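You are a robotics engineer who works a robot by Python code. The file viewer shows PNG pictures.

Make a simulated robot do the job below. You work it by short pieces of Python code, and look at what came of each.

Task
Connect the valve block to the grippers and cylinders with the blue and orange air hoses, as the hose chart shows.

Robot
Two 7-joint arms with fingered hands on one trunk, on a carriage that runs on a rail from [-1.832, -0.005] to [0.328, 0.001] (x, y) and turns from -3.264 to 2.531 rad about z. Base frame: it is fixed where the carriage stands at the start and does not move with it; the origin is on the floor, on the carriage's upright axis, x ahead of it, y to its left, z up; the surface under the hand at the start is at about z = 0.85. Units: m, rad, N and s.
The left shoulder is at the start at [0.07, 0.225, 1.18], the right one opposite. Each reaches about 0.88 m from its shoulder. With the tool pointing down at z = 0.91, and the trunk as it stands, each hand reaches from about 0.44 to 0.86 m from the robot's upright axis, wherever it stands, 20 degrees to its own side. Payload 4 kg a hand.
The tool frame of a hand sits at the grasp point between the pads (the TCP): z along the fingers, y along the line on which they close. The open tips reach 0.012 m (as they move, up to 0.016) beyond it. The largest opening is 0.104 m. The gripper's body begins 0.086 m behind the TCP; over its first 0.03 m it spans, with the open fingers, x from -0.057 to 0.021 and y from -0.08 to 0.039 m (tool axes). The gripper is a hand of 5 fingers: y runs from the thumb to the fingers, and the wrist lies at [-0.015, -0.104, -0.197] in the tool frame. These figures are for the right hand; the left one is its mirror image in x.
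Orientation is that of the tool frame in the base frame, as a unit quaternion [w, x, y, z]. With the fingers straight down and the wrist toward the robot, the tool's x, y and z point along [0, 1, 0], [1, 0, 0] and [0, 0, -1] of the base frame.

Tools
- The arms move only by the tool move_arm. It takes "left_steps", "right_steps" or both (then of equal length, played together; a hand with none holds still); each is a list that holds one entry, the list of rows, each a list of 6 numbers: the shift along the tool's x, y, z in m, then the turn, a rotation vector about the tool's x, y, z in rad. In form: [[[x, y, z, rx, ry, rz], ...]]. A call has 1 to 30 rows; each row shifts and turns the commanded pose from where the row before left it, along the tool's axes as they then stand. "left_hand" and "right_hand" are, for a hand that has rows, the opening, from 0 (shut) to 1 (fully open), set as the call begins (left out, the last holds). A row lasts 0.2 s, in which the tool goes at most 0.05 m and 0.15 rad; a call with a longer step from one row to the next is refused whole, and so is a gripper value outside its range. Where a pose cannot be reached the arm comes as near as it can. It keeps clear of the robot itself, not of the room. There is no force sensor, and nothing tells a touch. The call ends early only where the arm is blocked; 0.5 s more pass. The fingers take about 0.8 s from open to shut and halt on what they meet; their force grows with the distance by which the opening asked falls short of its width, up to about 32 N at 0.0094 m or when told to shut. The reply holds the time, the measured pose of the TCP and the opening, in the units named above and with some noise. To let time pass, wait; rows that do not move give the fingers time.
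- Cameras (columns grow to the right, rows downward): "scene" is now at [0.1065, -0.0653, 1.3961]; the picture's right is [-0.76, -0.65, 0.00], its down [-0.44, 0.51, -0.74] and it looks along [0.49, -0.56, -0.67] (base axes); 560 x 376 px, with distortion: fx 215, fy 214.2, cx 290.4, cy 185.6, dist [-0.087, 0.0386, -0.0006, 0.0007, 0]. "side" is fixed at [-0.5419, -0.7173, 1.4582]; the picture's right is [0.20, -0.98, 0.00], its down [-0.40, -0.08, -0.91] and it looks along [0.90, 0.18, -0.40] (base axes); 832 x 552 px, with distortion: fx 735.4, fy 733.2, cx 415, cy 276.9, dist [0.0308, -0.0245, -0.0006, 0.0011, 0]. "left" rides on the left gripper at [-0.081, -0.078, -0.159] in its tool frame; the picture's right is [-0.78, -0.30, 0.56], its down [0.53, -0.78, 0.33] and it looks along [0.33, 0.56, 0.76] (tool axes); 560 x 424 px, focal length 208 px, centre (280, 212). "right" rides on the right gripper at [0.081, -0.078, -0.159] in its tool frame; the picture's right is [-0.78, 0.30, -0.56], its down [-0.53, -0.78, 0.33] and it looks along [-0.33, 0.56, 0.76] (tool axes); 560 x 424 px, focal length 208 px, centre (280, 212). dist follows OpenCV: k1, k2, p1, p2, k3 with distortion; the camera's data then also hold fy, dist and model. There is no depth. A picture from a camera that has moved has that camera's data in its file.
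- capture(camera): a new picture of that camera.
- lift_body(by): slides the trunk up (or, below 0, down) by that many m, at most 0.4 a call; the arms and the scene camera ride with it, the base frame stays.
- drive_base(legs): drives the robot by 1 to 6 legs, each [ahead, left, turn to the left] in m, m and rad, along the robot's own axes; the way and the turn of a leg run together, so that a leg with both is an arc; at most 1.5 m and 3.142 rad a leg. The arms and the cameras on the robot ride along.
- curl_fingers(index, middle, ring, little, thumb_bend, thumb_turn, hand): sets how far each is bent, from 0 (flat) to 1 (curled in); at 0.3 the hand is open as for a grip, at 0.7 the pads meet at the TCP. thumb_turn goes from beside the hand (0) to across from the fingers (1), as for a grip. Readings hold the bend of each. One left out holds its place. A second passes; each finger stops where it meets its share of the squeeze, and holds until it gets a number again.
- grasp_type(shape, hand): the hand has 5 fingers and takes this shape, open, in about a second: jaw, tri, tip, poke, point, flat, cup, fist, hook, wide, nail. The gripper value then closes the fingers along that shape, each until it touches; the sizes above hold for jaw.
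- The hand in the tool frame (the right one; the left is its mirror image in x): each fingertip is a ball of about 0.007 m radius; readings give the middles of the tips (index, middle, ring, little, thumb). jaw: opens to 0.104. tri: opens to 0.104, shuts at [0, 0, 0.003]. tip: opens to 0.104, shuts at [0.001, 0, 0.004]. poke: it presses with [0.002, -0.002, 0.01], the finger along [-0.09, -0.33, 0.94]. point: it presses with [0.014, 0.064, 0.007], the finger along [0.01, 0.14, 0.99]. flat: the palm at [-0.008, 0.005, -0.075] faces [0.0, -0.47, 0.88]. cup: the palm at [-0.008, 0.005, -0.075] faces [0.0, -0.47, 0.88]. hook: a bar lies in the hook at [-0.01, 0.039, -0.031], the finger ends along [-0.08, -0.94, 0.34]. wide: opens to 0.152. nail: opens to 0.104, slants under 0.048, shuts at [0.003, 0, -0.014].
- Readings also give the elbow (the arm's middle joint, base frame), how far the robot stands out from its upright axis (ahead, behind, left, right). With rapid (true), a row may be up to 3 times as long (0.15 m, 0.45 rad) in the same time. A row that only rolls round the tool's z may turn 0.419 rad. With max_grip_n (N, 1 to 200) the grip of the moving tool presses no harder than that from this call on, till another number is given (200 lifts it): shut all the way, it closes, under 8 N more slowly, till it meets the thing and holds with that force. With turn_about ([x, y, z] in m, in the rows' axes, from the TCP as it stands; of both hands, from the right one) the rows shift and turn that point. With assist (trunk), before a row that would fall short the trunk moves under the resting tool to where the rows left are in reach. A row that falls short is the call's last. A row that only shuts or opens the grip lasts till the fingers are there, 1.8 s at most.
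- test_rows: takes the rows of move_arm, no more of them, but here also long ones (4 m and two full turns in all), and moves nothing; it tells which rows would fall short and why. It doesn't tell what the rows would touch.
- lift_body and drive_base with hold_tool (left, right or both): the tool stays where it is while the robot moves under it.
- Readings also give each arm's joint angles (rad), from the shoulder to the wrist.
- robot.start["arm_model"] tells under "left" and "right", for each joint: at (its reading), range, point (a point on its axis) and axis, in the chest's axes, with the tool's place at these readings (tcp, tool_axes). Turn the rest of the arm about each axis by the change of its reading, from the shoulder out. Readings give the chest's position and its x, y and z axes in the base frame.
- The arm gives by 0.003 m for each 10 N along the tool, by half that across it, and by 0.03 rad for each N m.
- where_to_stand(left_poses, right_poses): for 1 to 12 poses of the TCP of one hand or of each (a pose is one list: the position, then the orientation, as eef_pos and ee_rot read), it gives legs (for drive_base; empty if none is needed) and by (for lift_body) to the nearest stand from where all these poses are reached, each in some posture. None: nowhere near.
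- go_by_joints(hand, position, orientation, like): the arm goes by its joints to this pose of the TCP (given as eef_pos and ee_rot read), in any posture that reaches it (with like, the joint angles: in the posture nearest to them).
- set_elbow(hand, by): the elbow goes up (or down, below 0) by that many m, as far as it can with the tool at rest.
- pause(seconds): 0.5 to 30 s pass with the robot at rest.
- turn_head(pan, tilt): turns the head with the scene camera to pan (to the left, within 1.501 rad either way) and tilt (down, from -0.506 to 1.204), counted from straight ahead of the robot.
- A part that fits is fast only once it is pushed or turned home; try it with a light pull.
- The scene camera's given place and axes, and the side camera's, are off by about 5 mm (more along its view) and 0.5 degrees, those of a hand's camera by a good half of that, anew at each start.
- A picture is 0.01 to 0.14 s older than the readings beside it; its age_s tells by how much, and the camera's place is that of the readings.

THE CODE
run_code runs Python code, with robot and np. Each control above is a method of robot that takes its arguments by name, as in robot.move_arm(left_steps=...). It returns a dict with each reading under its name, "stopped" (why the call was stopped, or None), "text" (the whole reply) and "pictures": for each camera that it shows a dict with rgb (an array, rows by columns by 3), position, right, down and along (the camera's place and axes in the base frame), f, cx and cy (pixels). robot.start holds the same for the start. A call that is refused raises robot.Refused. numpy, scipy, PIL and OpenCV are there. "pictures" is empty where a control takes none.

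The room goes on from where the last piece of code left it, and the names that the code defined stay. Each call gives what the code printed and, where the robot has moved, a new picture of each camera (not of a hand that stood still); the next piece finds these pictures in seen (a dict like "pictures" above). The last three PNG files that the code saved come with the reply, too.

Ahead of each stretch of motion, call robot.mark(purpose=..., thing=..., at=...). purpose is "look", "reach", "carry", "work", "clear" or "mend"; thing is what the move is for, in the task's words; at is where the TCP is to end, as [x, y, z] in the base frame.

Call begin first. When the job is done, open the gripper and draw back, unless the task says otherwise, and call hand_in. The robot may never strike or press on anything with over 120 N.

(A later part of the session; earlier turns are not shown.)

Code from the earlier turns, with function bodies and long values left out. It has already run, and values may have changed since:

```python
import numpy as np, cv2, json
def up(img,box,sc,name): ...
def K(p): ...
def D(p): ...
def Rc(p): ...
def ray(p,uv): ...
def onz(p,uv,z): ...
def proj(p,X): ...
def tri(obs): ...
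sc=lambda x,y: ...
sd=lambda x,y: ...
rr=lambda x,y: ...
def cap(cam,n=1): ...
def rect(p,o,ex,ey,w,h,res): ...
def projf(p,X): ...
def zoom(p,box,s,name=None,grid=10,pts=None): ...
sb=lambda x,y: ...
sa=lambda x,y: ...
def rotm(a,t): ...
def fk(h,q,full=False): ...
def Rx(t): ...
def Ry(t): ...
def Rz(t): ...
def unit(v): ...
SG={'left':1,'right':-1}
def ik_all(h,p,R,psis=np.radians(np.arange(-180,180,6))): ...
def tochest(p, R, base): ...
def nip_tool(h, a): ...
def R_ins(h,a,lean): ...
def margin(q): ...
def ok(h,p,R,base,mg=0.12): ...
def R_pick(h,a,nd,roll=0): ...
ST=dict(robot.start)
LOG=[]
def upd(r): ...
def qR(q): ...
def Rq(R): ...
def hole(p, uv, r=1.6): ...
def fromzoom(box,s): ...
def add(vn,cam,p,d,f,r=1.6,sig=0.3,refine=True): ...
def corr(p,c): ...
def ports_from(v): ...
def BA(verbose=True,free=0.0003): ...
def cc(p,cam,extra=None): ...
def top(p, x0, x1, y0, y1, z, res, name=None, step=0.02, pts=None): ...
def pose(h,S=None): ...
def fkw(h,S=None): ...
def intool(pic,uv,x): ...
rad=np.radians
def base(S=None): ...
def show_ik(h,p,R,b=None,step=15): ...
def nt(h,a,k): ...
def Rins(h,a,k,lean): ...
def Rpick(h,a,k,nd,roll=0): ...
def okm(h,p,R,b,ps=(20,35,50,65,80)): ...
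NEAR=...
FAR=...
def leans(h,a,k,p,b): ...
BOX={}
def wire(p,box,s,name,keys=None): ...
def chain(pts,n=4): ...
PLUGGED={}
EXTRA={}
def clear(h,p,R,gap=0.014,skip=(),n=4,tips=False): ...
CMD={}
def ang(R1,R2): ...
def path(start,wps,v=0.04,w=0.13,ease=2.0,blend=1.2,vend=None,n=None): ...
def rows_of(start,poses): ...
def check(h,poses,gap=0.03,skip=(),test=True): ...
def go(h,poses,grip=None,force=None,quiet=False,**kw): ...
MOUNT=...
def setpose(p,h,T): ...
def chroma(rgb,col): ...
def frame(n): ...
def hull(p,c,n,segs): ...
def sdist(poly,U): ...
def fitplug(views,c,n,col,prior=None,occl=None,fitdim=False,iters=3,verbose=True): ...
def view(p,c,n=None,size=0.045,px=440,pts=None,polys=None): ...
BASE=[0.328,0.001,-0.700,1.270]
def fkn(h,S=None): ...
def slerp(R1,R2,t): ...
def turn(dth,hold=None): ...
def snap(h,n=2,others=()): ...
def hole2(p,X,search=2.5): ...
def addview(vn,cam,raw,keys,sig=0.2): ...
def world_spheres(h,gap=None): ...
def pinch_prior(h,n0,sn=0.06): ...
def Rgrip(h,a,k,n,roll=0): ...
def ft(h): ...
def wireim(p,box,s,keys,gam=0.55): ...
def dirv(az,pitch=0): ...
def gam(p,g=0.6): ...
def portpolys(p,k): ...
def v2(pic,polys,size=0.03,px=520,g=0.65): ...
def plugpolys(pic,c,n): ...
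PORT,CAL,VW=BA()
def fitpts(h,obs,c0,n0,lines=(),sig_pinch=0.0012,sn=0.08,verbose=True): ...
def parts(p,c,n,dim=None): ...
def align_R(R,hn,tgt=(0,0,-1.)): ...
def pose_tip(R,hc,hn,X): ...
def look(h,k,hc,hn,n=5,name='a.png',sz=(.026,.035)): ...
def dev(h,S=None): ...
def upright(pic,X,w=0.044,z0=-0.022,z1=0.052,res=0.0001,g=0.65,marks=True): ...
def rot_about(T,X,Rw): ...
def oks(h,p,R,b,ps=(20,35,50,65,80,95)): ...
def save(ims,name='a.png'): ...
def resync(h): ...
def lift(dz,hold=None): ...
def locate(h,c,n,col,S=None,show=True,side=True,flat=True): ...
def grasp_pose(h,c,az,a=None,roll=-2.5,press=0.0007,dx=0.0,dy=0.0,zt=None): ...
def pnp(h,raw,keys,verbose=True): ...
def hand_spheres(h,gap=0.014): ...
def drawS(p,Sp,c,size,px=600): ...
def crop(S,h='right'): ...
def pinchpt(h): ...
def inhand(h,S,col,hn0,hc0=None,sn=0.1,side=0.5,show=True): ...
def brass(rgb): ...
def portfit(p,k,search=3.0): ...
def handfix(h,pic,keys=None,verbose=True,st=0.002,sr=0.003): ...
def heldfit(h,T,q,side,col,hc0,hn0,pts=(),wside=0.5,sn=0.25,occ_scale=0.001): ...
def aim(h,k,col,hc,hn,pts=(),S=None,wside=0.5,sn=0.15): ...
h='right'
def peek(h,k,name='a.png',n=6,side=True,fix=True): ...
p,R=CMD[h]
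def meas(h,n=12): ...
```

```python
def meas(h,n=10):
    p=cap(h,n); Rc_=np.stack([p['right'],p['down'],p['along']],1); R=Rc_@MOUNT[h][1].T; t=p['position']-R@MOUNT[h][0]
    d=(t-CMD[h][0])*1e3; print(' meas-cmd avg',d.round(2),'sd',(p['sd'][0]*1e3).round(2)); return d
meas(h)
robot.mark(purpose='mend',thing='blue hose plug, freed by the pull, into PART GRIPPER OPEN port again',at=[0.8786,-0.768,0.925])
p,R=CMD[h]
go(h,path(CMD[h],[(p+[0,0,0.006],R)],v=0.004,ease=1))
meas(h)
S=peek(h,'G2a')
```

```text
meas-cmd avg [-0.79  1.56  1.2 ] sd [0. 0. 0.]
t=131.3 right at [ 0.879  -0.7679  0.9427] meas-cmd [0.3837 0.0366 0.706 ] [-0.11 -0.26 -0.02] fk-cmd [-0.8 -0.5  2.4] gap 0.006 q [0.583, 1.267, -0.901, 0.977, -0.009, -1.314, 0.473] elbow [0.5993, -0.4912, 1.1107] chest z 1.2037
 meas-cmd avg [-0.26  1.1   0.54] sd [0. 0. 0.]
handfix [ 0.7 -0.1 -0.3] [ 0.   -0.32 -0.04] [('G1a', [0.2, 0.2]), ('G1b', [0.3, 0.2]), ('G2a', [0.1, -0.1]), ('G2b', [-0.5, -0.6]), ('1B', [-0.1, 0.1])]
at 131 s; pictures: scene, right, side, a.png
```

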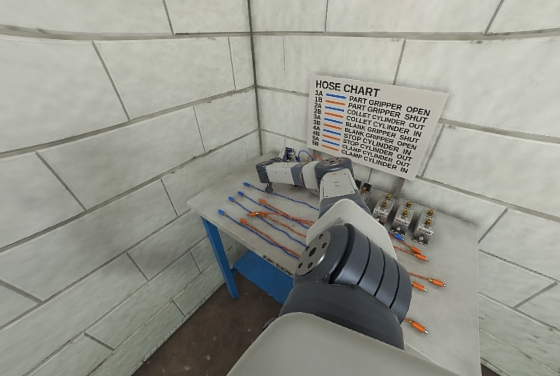

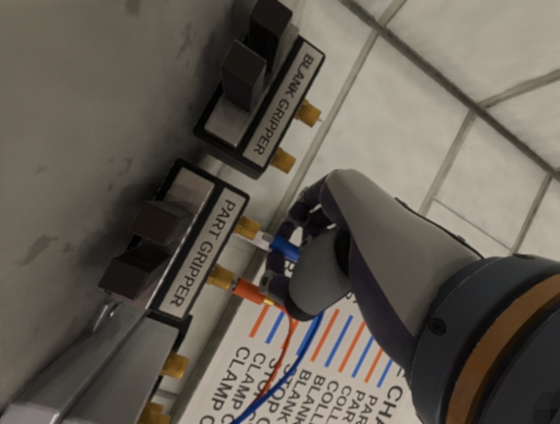

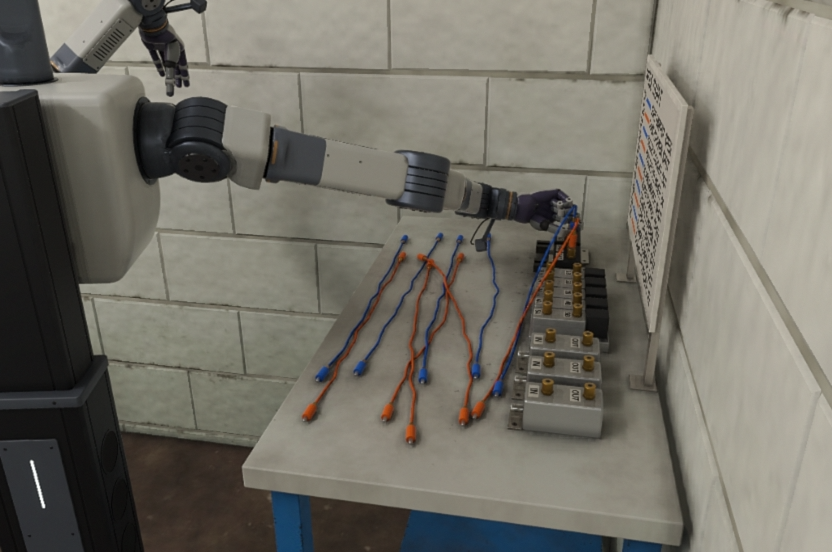

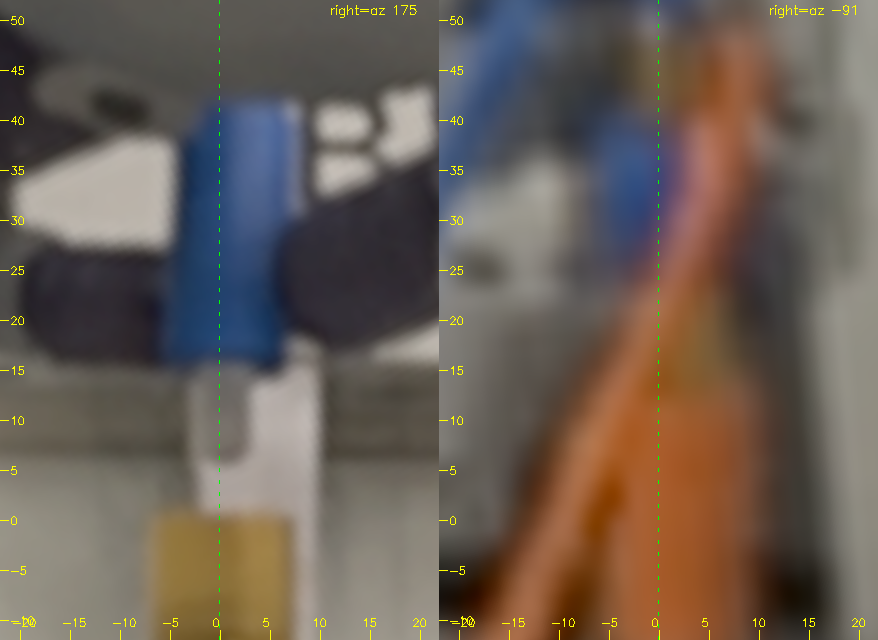

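```python
p,R=CMD[h]
go(h,path(CMD[h],[(p+[0.0002,-0.0003,-0.010],R)],v=0.005,ease=1))
print(dev(h))
p,R=CMD[h]
go(h,path(CMD[h],[(p+[0,0,-0.0075],R)],v=0.003,ease=1),grip=0,force=18)
print(dev(h)); ft(h)
S=peek(h,'G2a')
```

```text
t=132.6 right at [ 0.8789 -0.7692  0.9341] meas-cmd [ 0.0837 -0.9634  2.106 ] [-0.22 -0.24  0.09] fk-cmd [-1.2 -0.1  2.3] gap 0.0059 q [0.579, 1.246, -0.904, 0.949, -0.019, -1.302, 0.485] elbow [0.6046, -0.491, 1.1043] chest z 1.2037
(array([-2. , -1.8,  0.5]), array([-0.18, -0.17, -0.23]))
t=133.7 right at [ 0.8778 -0.7687  0.9306] meas-cmd [-1.0163 -0.4634  6.106 ] [-0.31 -0.54 -0.27] fk-cmd [-0.  -1.3  6.6] gap 0.0061 q [0.579, 1.234, -0.904, 0.927, -0.03, -1.292, 0.494] elbow [0.6038, -0.4852, 1.1022] chest z 1.2033
(array([-2. , -3.8,  4.1]), array([-0.41, -0.36, -0.31]))
 tips idx [  4.2   9.1 -13.4] mid [ -9.   -2.  -57.5] thumb [  1.5 -11.7 -16.1] bend [0.75, 1.0, 1.0, 1.0, 0.5, 1.0]
handfix [ 0.5 -0.3  3.7] [ 0.02 -0.19  0.02] [('G2a', [0.6, 1.0]), ('G2b', [0.2, -0.5]), ('1B', [-0.4, -0.1])]
at 134 s; pictures: scene, right, side, a.png
```

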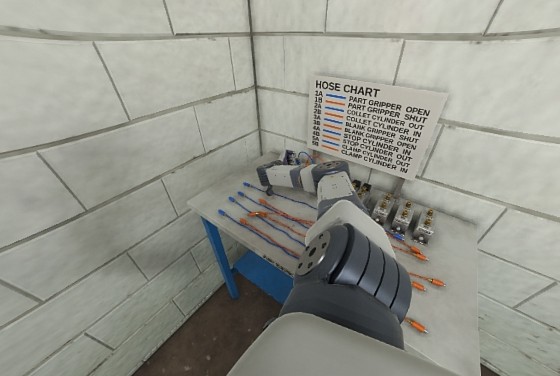

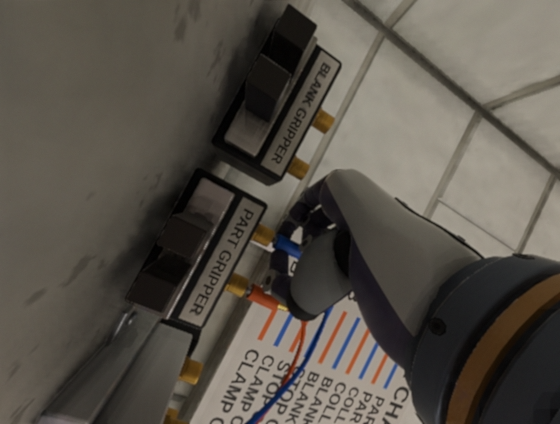

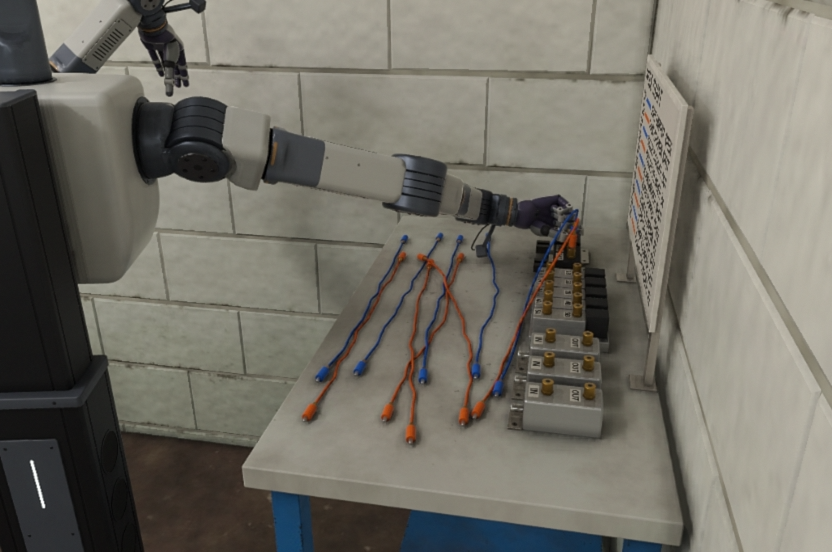

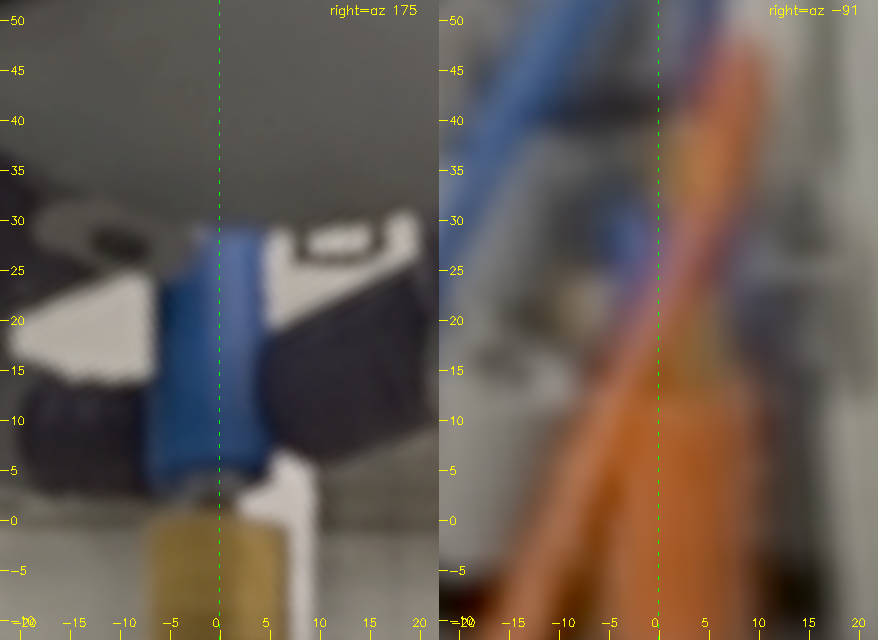

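```python
ims0=[upright(S['q'],PORT[k],w=0.03,z0=-0.012,z1=0.04) for k in('G2a','G2b')]
robot.mark(purpose='work',thing='light pull on the blue plug in PART GRIPPER OPEN port',at=[0.8788,-0.768,0.935])
p,R=CMD[h]
go(h,path(CMD[h],[(p+[0,0,0.0105],R)],v=0.004,ease=1))
print(dev(h)); ft(h)
S=peek(h,'G2a')
save(ims0+[upright(S['q'],PORT[k],w=0.03,z0=-0.012,z1=0.04) for k in('G2a','G2b')],'b.png')
```

```text
t=135.0 right at [ 0.8789 -0.7683  0.9331] meas-cmd [ 0.0837 -0.0634 -1.894 ] [-0.08 -0.16  0.1 ] fk-cmd [ 1.2 -0.2 -2.7] gap 0.0052 q [0.578, 1.248, -0.901, 0.953, -0.019, -1.3, 0.482] elbow [0.6016, -0.4907, 1.1067] chest z 1.2016
(array([-1.1, -1.6, -1.6]), array([-0.11, -0.16,  0.  ]))
 tips idx [  5.    8.1 -14.3] mid [ -9.4  -2.5 -59. ] thumb [  2.8 -12.9 -14.3] bend [0.75, 1.0, 1.0, 1.0, 0.5, 1.0]
handfix [ 0.8 -1.1 -2.8] [-0.01 -0.29  0.  ] [('G1a', [0.3, 0.2]), ('G1b', [0.2, 0.1]), ('G2a', [-0.1, -0.0]), ('G2b', [-0.5, -0.8]), ('1B', [-0.1, 0.1])]
at 135 s; pictures: scene, right, side, a.png, b.png
```

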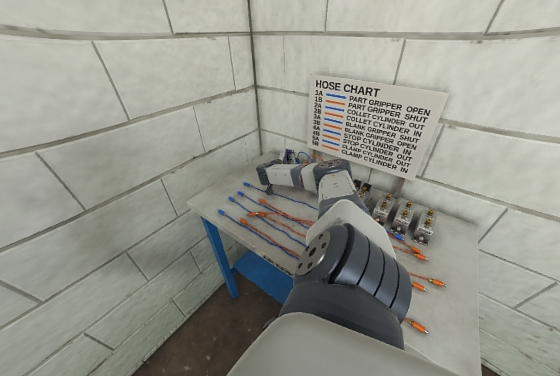

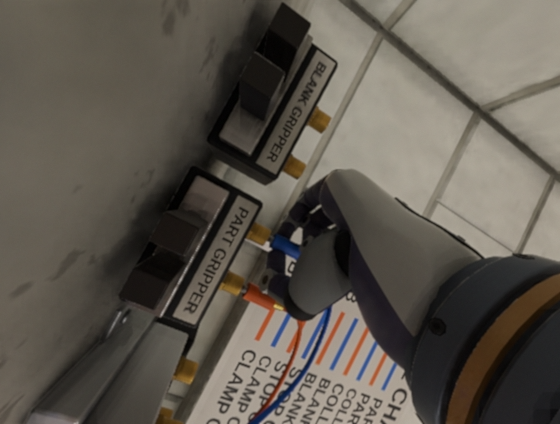

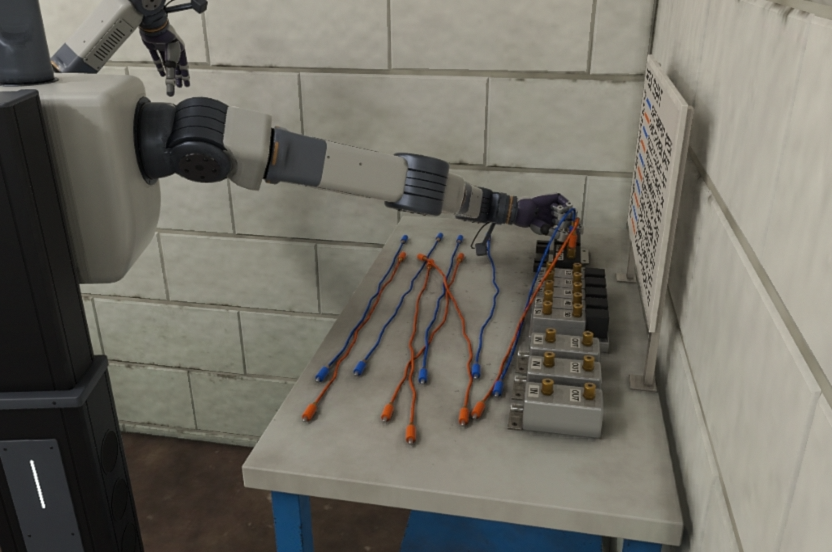

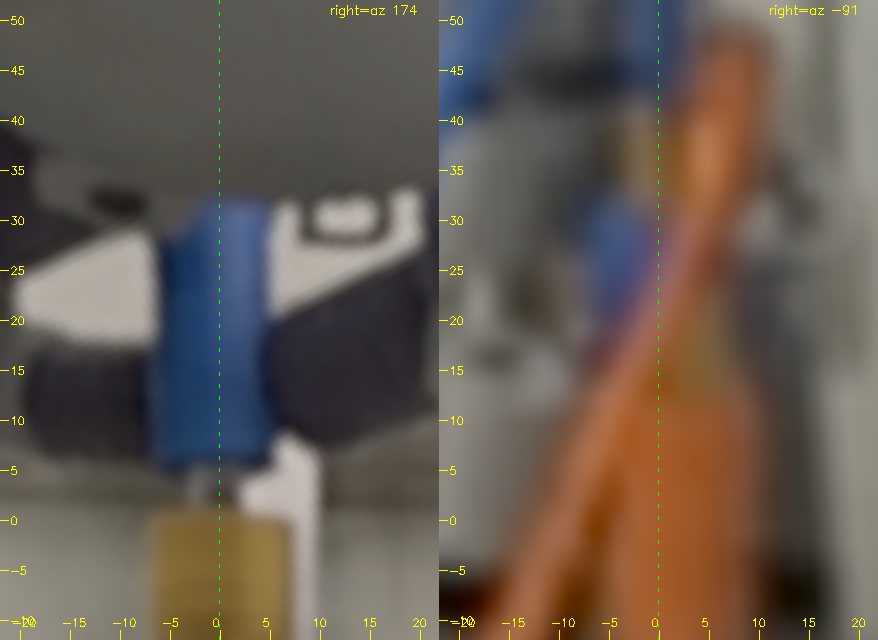

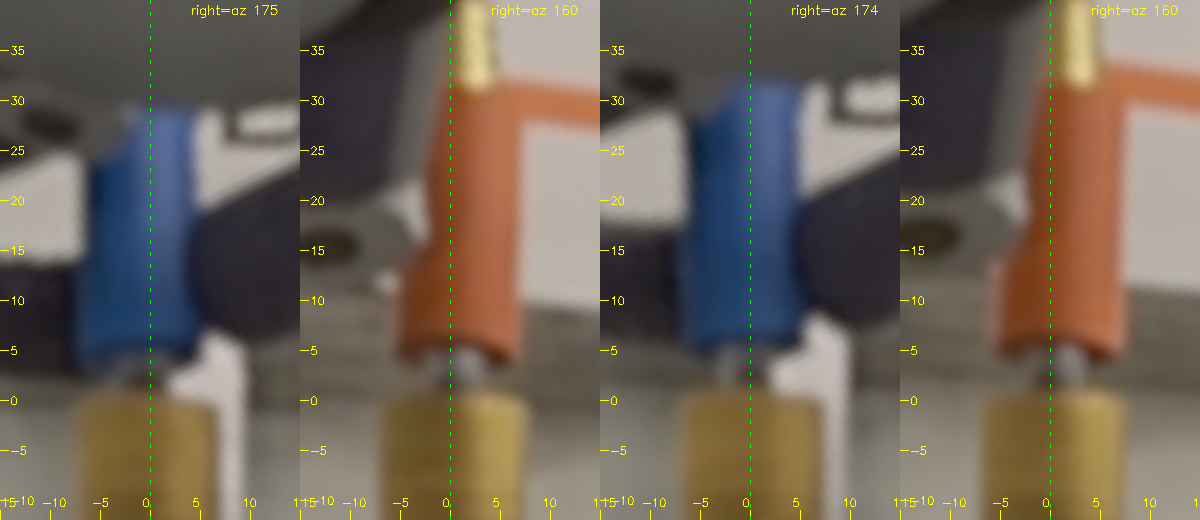

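```python
p,R=CMD[h]
go(h,[(p+[0,0,0.0008],R),(p+[0,0,0.0016],R)])
print(dev(h)); ft(h)
S=peek(h,'G2a')
```

```text
t=136.4 right at [ 0.8794 -0.7682  0.9366] meas-cmd [0.5837 0.0366 0.006 ] [-0.29 -0.27 -0.07] fk-cmd [ 0.9 -0.3 -1.4] gap 0.0057 q [0.579, 1.251, -0.899, 0.956, -0.019, -1.302, 0.48] elbow [0.5985, -0.4907, 1.1097] chest z 1.2017
(array([-1.1, -1.9, -1. ]), array([-0.18, -0.24, -0.05]))
 tips idx [  4.8   8.  -13.6] mid [ -9.4  -2.5 -59. ] thumb [  2.8 -12.9 -14.3] bend [0.75, 1.0, 1.0, 1.0, 0.5, 1.0]
handfix [ 0.6 -1.  -0.6] [-0.   -0.34 -0.02] [('G1a', [0.3, 0.3]), ('G1b', [0.4, 0.2]), ('G2a', [-0.2, -0.2]), ('G2b', [-0.6, -0.8]), ('1B', [-0.0, 0.1])]
at 136 s; pictures: scene, right, side, a.png
```

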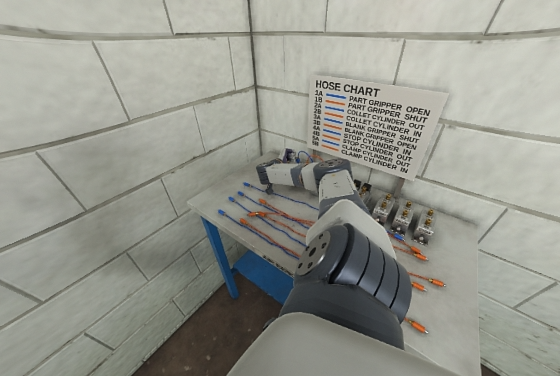

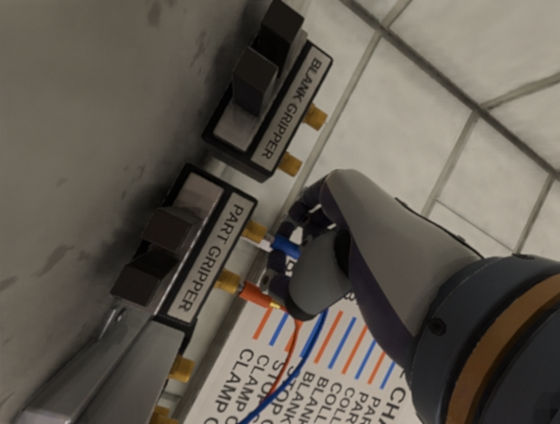

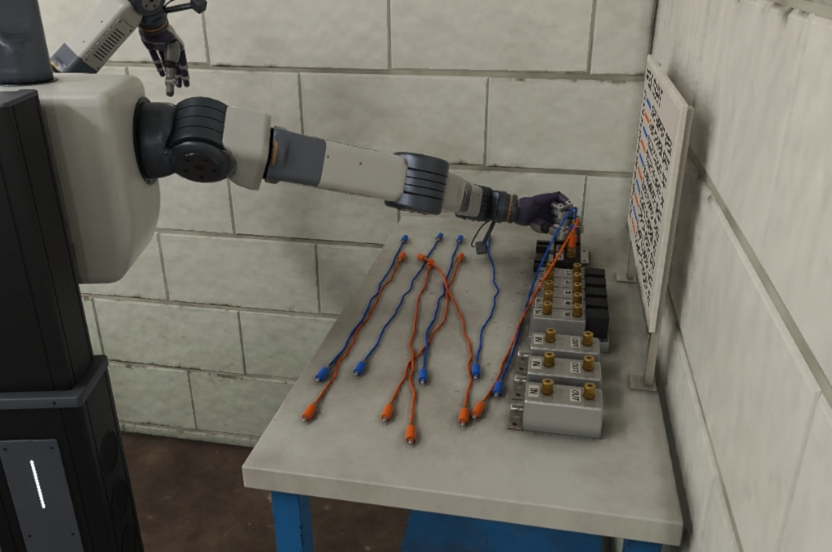

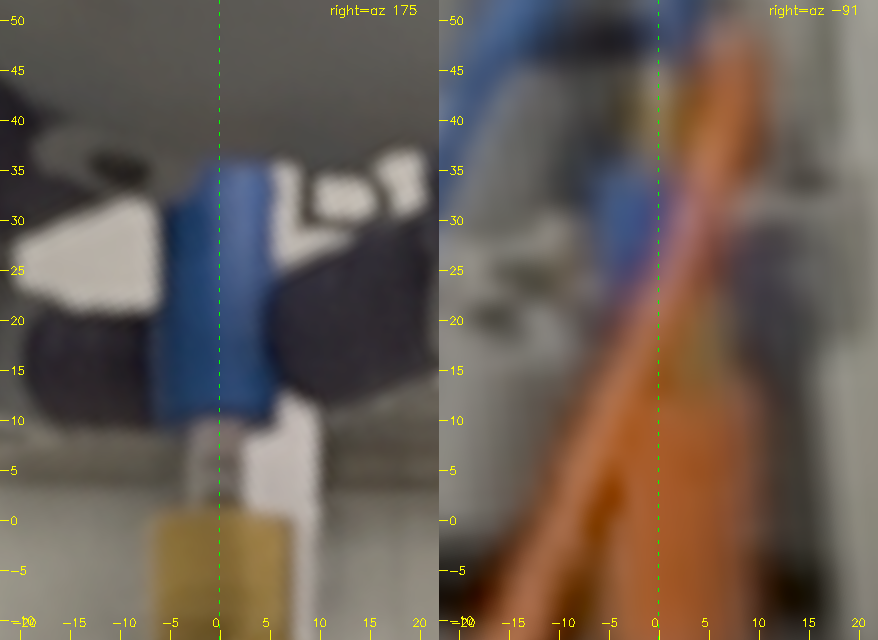

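```python
robot.mark(purpose='mend',thing='blue hose plug, freed by the pull, into PART GRIPPER OPEN port again',at=[0.8788,-0.768,0.927])
p,R=CMD[h]
go(h,path(CMD[h],[(p+[0,0,0.0055],R)],v=0.004,ease=1),quiet=True)
go(h,path(CMD[h],[(np.r_[p[:2]+[-0.0003,0.0003],0.934],R,0.005),(np.r_[p[:2]+[-0.0003,0.0003],0.9262],R,0.003)],ease=1))
print(dev(h))
S=peek(h,'G2a','b.png',side=False)
robot.mark(purpose='work',thing='light pull on the blue plug in PART GRIPPER OPEN port',at=[0.8785,-0.768,0.9335])
p,R=CMD[h]
go(h,path(CMD[h],[(np.r_[p[:2],0.9337],R)],v=0.004,ease=1))
print(dev(h)); ft(h)
S=peek(h,'G2a')
```

```text
t=139.0 right at [ 0.8771 -0.7693  0.9305] meas-cmd [-1.4163 -1.3634  4.3   ] [-0.45 -0.62 -0.28] fk-cmd [-1.6  0.1  3.7] gap 0.0057 q [0.6, 1.244, -0.944, 0.937, -0.009, -1.299, 0.506] elbow [0.6024, -0.488, 1.1061] chest z 1.2017
(array([-2.2, -2.8,  3.2]), array([-0.29, -0.52, -0.41]))
handfix [-1.1 -1.2  2.8] [ 0.01 -0.66 -0.05] [('G1a', [0.1, 0.4]), ('G1b', [0.3, 0.2]), ('G2a', [0.2, -0.1]), ('G2b', [-0.2, -1.0]), ('1B', [-0.2, 0.1])]
t=139.9 right at [ 0.8786 -0.7702  0.9324] meas-cmd [ 0.0837 -2.2634 -1.3   ] [-0.21 -0.22 -0.13] fk-cmd [-1.9 -2.3  0.3] gap 0.0054 q [0.599, 1.257, -0.942, 0.956, -0.002, -1.306, 0.497] elbow [0.6019, -0.4909, 1.1072] chest z 1.2024
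(array([-2.8, -2.6,  0.7]), array([-0.27, -0.32, -0.32]))
 tips idx [  4.1   8.2 -13.9] mid [ -8.7  -2.  -58.2] thumb [  3.2 -10.6 -15.7] bend [0.75, 1.0, 1.0, 1.0, 0.5, 1.0]
handfix [-0.6 -1.4 -2.7] [-0.01 -0.34 -0.02] [('G1a', [0.2, 0.3]), ('G1b', [0.3, 0.2]), ('G2a', [0.0, -0.0]), ('G2b', [-0.7, -1.0]), ('1B', [-0.1, 0.1])]
at 140 s; pictures: scene, right, side, b.png, a.png
```

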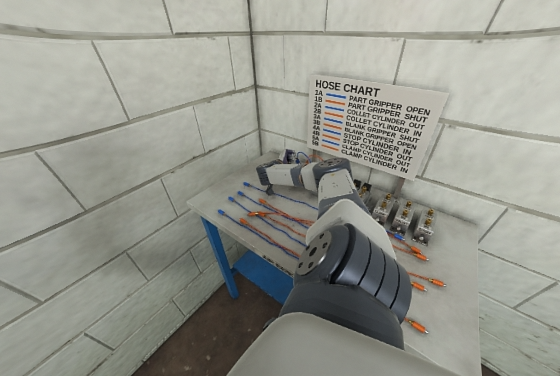

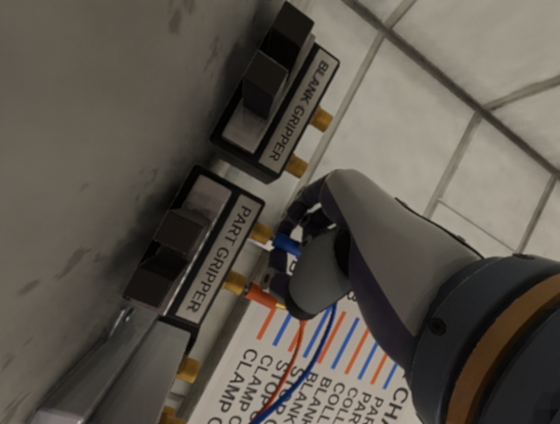

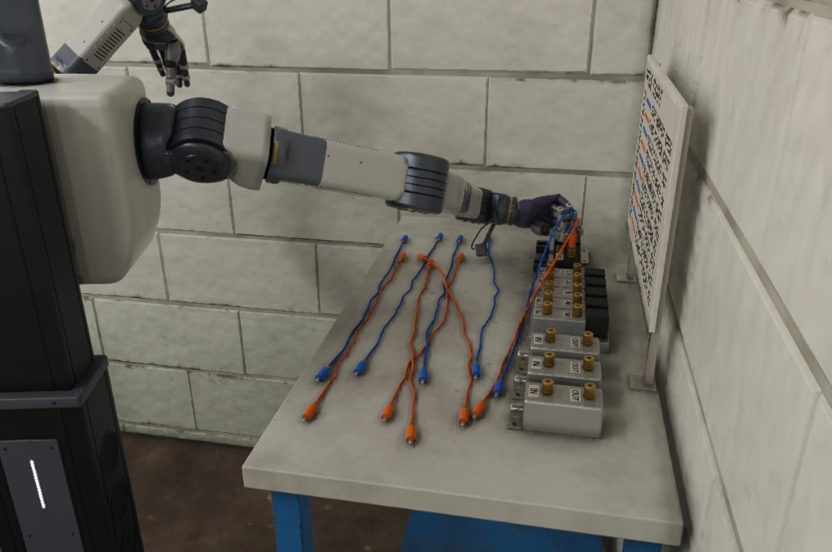

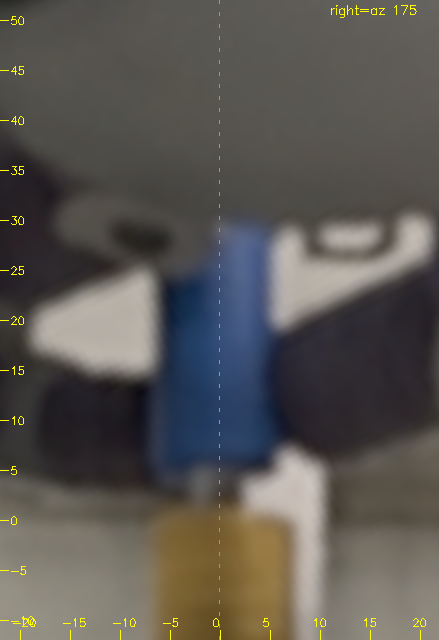

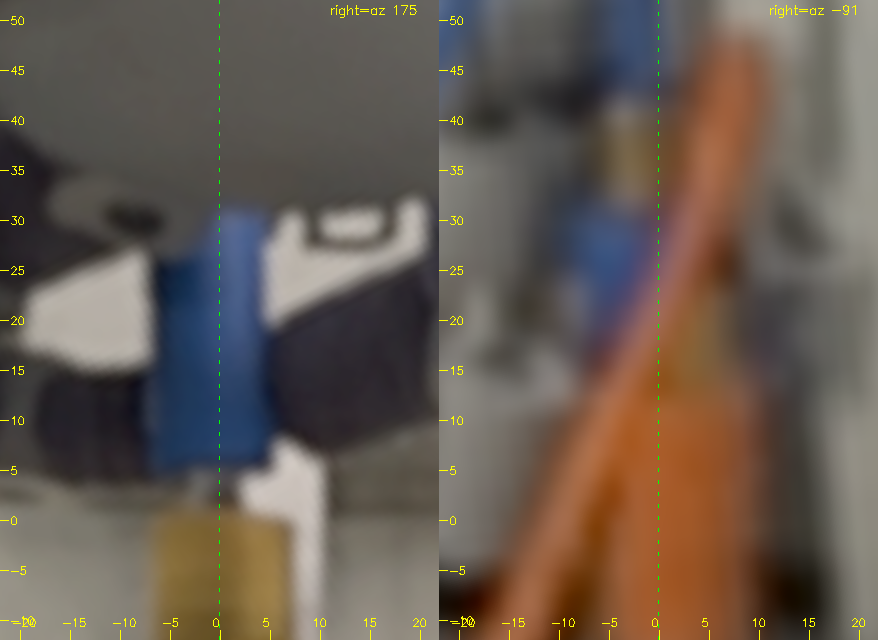

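```python
for i,L in enumerate(LOG):
    if L.get('right_shape')=='nail' and i>38 and i<52:
        f=np.array(L['right_fingertips'])*1e3; print(i,L['t'],'gap',L['right_finger_gap'],'idx',f[0],'th',f[4],'mid',f[1],'ring',f[2],'lit',f[3], L['right_eef_pos'])
PLUGGED['G2a']='b'
p,R=CMD[h]
for g in (0.008,0.016,0.019,0.022):
    print(g,clear(h,p-[0,0,0.002],R,g,skip=('G2a',)), clear(h,p-[0,0,0.002]+0.015*dirv(58),R,g,skip=()))
print(FAR); print(NEAR); print(BOX); print(EXTRA.keys()); print(SG)
```

```text
44 108.8 gap 0.0974 idx [ 1.1 56.9  3.3] th [  0.1 -58.3   1.7] mid [ -8.9  -4.9 -43. ] ring [-24.8  -6.8 -55. ] lit [-36.3  -8.2 -62.3] [0.9751, -0.656, 0.9154]
45 110.9 gap 0.0273 idx [  1.9  20.4 -14.1] th [  1.2 -20.9 -15. ] mid [ -9.1  -3.8 -47.8] ring [-24.8  -6.8 -55. ] lit [-36.3  -8.2 -62.3] [0.9751, -0.656, 0.9154]
46 113.4 gap 0.0226 idx [  3.7  18.4 -12.8] th [  1.7 -19.3 -15.2] mid [ -9.1  -3.8 -47.8] ring [-24.8  -6.8 -55. ] lit [-38.   -7.7 -61.6] [0.9729, -0.6356, 0.8454]
47 114.9 gap 0.0226 idx [  3.7  18.4 -12.8] th [  1.7 -19.5 -14.9] mid [ -8.7  -4.2 -47.8] ring [-24.8  -6.8 -55. ] lit [-38.   -7.7 -61.6] [0.9662, -0.6419, 0.8431]
48 116.5 gap 0.0083 idx [  3.6  10.3 -14.1] th [  3.1 -12.7 -15.7] mid [ -9.8  -5.  -53.5] ring [-25.2  -7.7 -61.3] lit [-36.   -7.  -66.6] [0.966, -0.6449, 0.8437]
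49 118.0 gap 0.0081 idx [  3.   10.4 -13.7] th [  3.1 -12.7 -15.7] mid [ -8.9  -4.1 -54.7] ring [-25.2  -4.5 -62.5] lit [-36.4  -6.  -68.4] [0.9646, -0.6442, 0.8756]
50 121.4 gap 0.008 idx [  3.3  10.4 -13.9] th [  2.2 -14.1 -15.1] mid [ -8.9  -4.1 -54.7] ring [-24.6  -5.1 -61.5] lit [-35.7  -6.8 -67.9] [0.9051, -0.7063, 0.9684]
51 123.6 gap 0.0078 idx [  3.3  10.4 -13.9] th [  2.2 -14.1 -15.1] mid [ -8.9  -4.1 -54.7] ring [-24.6  -5.1 -61.5] lit [-35.7  -6.8 -67.9] [0.8788, -0.7702, 0.9437]
0.008 [(0.0062, 'G1b', 'index'), (0.0075, 'G2b', 'thumb'), (0.0102, 'table', 'cam'), (0.0241, 'G1', 'index')] [(0.0012, 'G2a', 'thumb'), (0.0057, 'G1b', 'index'), (0.0102, 'table', 'cam'), (0.022, 'G2b', 'thumb')]
0.016 [(0.0055, 'G1b', 'index'), (0.0065, 'G2b', 'thumb'), (0.0102, 'table', 'cam'), (0.0241, 'G1', 'index')] [(0.004, 'G2a', 'thumb'), (0.0051, 'G1b', 'index'), (0.0102, 'table', 'cam'), (0.0214, 'G2b', 'thumb')]
0.019 [(0.0053, 'G1b', 'index'), (0.0063, 'G2b', 'thumb'), (0.0102, 'table', 'cam'), (0.0241, 'G1', 'index')] [(0.0049, 'G1b', 'index'), (0.0051, 'G2a', 'thumb'), (0.0102, 'table', 'cam'), (0.0212, 'G2b', 'thumb')]
0.022 [(0.0051, 'G1b', 'index'), (0.0062, 'G2b', 'thumb'), (0.0102, 'table', 'cam'), (0.0241, 'G1', 'index')] [(0.0048, 'G1b', 'index'), (0.0063, 'G2a', 'thumb'), (0.0102, 'table', 'cam'), (0.0212, 'G2b', 'thumb')]
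{'b5': (1.004, -0.674), 'o5': (0.866, -0.641), 'b4': (1.04, -0.57), 'o4': (0.887, -0.443), 'b3': (1.015, -0.509), 'o2': (0.905, -0.525), 'o3': (0.858, -0.468), 'b2': (1.02, -0.461), 'o1': (0.888, -0.402), 'b1': (0.99, -0.385)}
{'b5': (0.409, -0.664), 'o5': (0.269, -0.663), 'b4': (0.45, -0.614), 'o4': (0.324, -0.612), 'b3': (0.42, -0.535), 'o2': (0.312, -0.503), 'o3': (0.268, -0.546), 'b2': (0.423, -0.433), 'o1': (0.292, -0.394), 'b1': (0.395, -0.381)}
{'C1': (np.float64(0.46658205609031195), np.float64(0.5125820560903119), -0.797, -0.696, 0.8487, 0.8977), 'C1rod': (np.float64(0.48458205609031196), np.float64(0.494582056090312), -0.696, -0.676, 0.8657, 0.8767), 'C1foot': (np.float64(0.46658205609031195), np.float64(0.5125820560903119), -0.696, -0.673, 0.8487, 0.8527), 'C2': (np.float64(0.39156177429619676), np.float64(0.4375617742961968), -0.797, -0.696, 0.8487, 0.8977), 'C2rod': (np.float64(0.4095617742961968), np.float64(0.4195617742961968), -0.696, -0.676, 0.8657, 0.8767), 'C2foot': (np.float64(0.39156177429619676), np.float64(0.4375617742961968), -0.696, -0.673, 0.8487, 0.8527), 'C3': (np.float64(0.31637713505358855), np.float64(0.3623771350535886), -0.797, -0.696, 0.8487, 0.8977), 'C3rod': (np.float64(0.33437713505358857), np.float64(0.3443771350535886), -0.696, -0.676, 0.8657, 0.8767), 'C3foot': (np.float64(0.31637713505358855), np.float64(0.3623771350535886), -0.696, -0.673, 0.8487, 0.8527), 'V': (0.56, 0.78, -0.781, -0.695, 0.8487, 0.8997), 'Vs': (0.563, 0.777, -0.817, -0.781, 0.8487, 0.9077000000000001), 'Vb': (0.553, 0.787, -0.82, -0.694, 0.8487, 0.8597), 'G1': (np.float64(0.9269202913703956), np.float64(1.0129202913703956), -0.77, -0.719, 0.8487, 0.8977), 'G1jaw': (np.float64(0.9492500020952803), np.float64(0.9892500020952804), -0.719, -0.684, 0.8557, 0.8747),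 'G2': (np.float64(0.8219649952313081), np.float64(0.9079649952313081), -0.77, -0.719, 0.8487, 0.8977), 'G2jaw': (np.float64(0.8445681199570876), np.float64(0.8845681199570876), -0.719, -0.684, 0.8557, 0.8747), 'chart': (0.41, 0.91, -0.87, -0.85, 0.97, 1.3), 'wallY': (0, 1.3, -1.0, -0.89, 0, 2), 'wallX': (1.19, 1.3, -1, 0.5, 0, 2), 'table': (0.165, 1.19, -0.89, -0.347, 0.7977000000000001, 0.8477)}
dict_keys([])
{'left': 1, 'right': -1}
at 140 s; pictures: none, as the robot has not moved
```

```python
PIN={'right':np.array([0.0028,-0.0005,-0.0142]),'left':np.array([-0.0028,-0.0005,-0.0142])}   # middle of the open nail tips
def npick(h,c,n,a=88,s=0.0,dz=0.0,roll=0):
    """TCP pose with the open nail pinch over the plug; s: shift of the pinch toward the nipple; dz: height of tip centres over the plug's axis"""
    R=Rpick(h,rad(a),-1,np.arctan2(n[1],n[0]),roll); X=np.array(c)+unit(np.array([n[0],n[1],0]))*s+[0,0,dz]
    return (X-R@PIN[h],R)
c=np.array([1.04,-0.57,0.8543]); n=dirv(0)
for a in (90,85,80):
    T=npick(h,c,n,a); print(a,T[0],[s[0] for s in oks(h,T[0],T[1],BASE)])
for k in('G1b','G1a'): print(k,leans(h,rad(80),-1,PORT[k],BASE))
p,R=CMD[h]; p0=p+[0,0,-0.0022]
Th=npick(h,c,n,86,dz=0.028)
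P=path((p0,R),[(p0+0.030*dirv(62)+[0,0,0.002],R,0.02),(p0+0.075*dirv(58)+[0,0,0.02],slerp(R,Th[1],0.15)),(Th[0]+[-0.03,-0.025,0.04],slerp(R,Th[1],0.8)),Th],v=0.035,w=0.14)
check(h,P,0.022,skip=('G2a',))
```

```text
90 [ 1.0372 -0.5705  0.8401] [20, 35, 50, 65, 65, 80, 80, 95, 95]
85 [ 1.0384 -0.5705  0.8399] [20, 35, 50, 65, 65, 80, 80, 95, 95]
80 [ 1.0397 -0.5705  0.8398] [20, 35, 50, 65, 65, 80, 80, 95, 95]
G1b 60..140
G1a 70..130
16 rows; clearance [((0.0048, 'G1b', 'index'), 0), ((0.0078, 'G1b', 'index'), 1), ((0.0199, 'G1b', 'index'), 2)]
every row is in reach
right fingertips at the last pose, as now bent (base frame): [[1.043, -0.579, 0.882], [1.026, -0.569, 0.926], [1.009, -0.567, 0.932], [0.997, -0.565, 0.936], [1.041, -0.56, 0.884]]
at 140 s; pictures: scene, side
```

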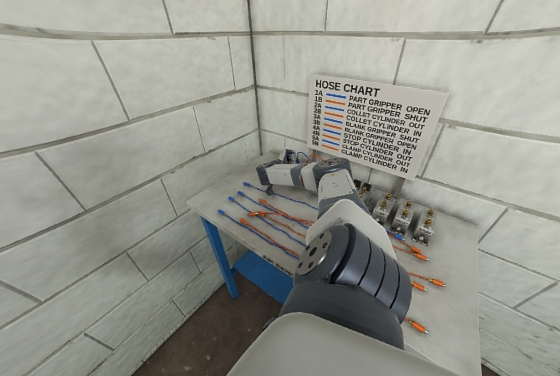

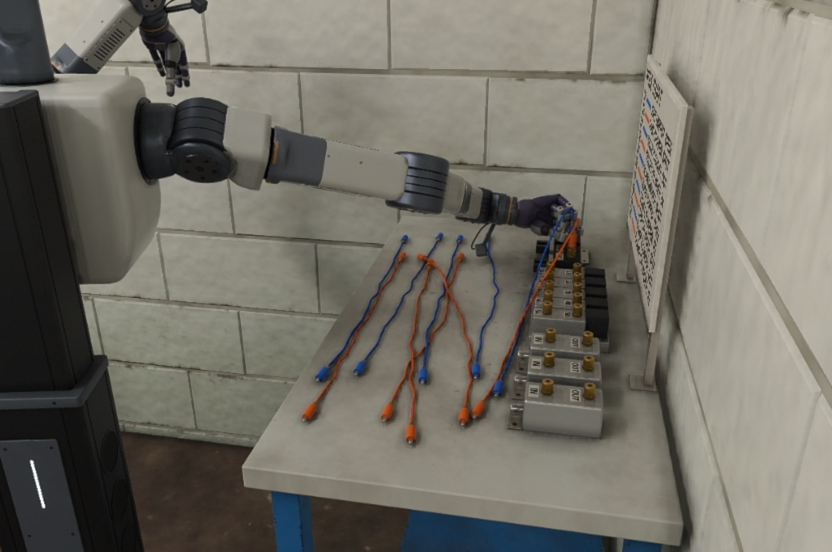

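```python
robot.mark(purpose='clear',thing='blue hose plug in PART GRIPPER OPEN port',at=[float(x) for x in (p0+0.03*dirv(62)).round(3)])
go(h,[(p0,R)],quiet=True)
go(h,[(p0,R),(p0,R)],grip=0.22,quiet=True)
robot.mark(purpose='reach',thing='blue hose plug for BLANK GRIPPER SHUT',at=[1.038,-0.57,0.84])
go(h,P)
ft(h)
S=snap(h,4)
c,n=locate(h,c,n,'b',S)
sd=cc(cap('side',10),'side',VW['side'])
save([upright(sd,PORT['G2a'],w=0.06,z0=-0.03,z1=0.08,res=0.0002), view(gam(S[h],.7),PORT['G2a'],None,0.07,550)],'b.png')
```

```text
t=145.5 right at [ 1.0389 -0.5709  0.868 ] meas-cmd [ 0.7026 -0.4     0.0607] [-0.23 -0.13 -0.12] fk-cmd [-0.3 -1.5 -0.5] gap 0.0237 q [0.897, 0.852, -0.426, 0.693, 0.215, -1.422, 1.47] elbow [0.6966, -0.3969, 1.0695] chest z 1.2006
 tips idx [  3.2  19.9 -14.3] mid [ -9.1  -3.5 -46.7] thumb [  1.3 -20.3 -15.1] bend [0.72, 0.93, 0.95, 0.96, 0.5, 1.0]
plug [ 1.0362 -0.5702  0.8536] [ 0.9892  0.1465 -0.0024] az 8.4 sd mm [0.51 0.42 0.71] deg [2.5 0.9] rms 0.07
at 146 s; pictures: scene, right, side, a.png, b.png
```

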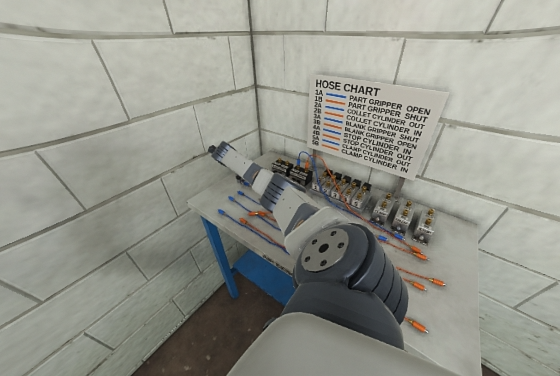

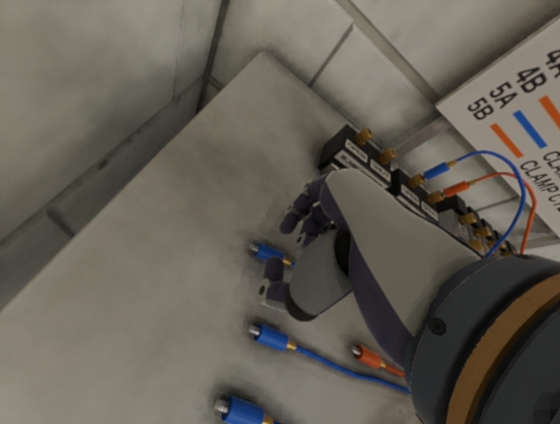

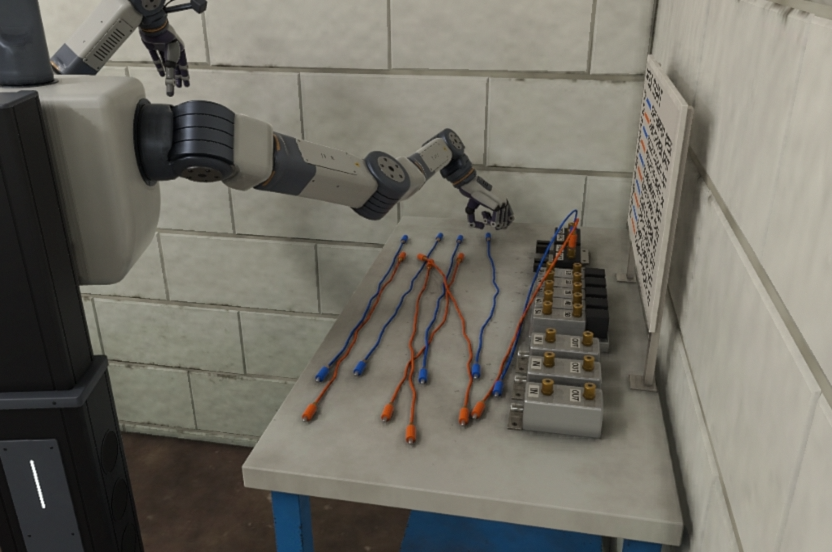

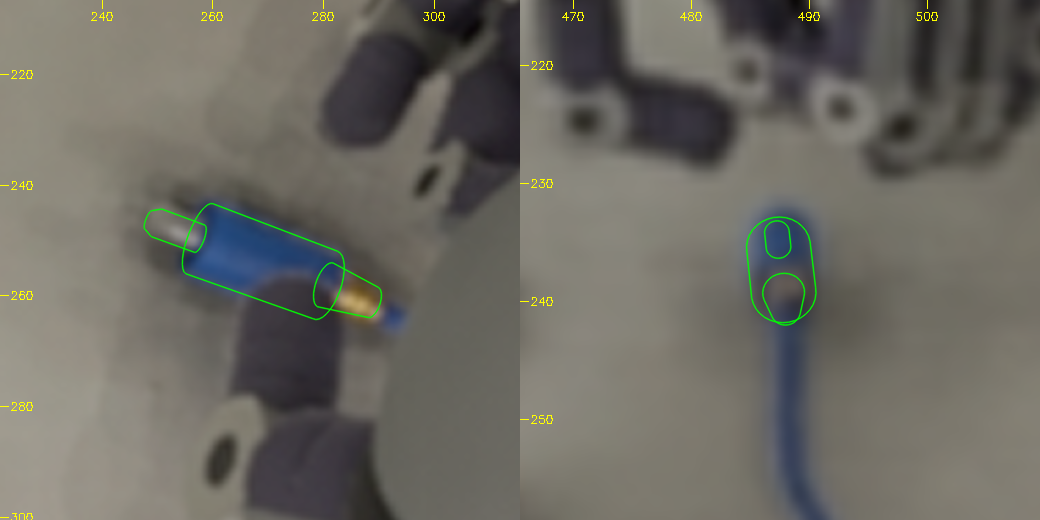

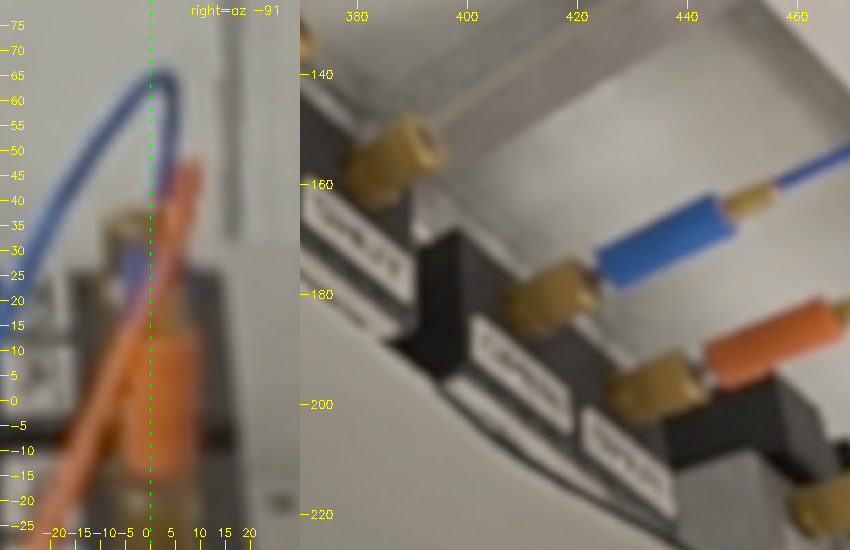

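```python
Tg=npick(h,c,n,88,s=-0.001,dz=0.0)
Tu=npick(h,c,n,88,s=-0.001,dz=0.014)
go(h,path(CMD[h],[Tu,(Tg[0],Tg[1],0.007)],v=0.015,ease=1))
print(dev(h)); ft(h)
S=snap(h,3); ims=[crop(S,h),view(gam(S['side']),c,None,0.05,520)]
save(ims)
```

```text
t=147.0 right at [ 1.0334 -0.5721  0.8425] meas-cmd [ 0.3692 -0.9318  3.1964] [-0.22 -0.54 -0.05] fk-cmd [ 0.4 -1.5  3.3] gap 0.0241 q [0.813, 0.871, -0.414, 0.731, 0.264, -1.33, 1.363] elbow [0.6824, -0.4045, 1.057] chest z 1.2007
(array([ 0.3, -3. ,  4.1]), array([-0.1 , -0.56, -0.21]))
 tips idx [  3.2  19.9 -14.3] mid [ -9.1  -3.5 -46.7] thumb [  2.9 -19.2 -15.6] bend [0.72, 0.93, 0.95, 0.96, 0.5, 1.0]
at 147 s; pictures: scene, right, side, a.png
```

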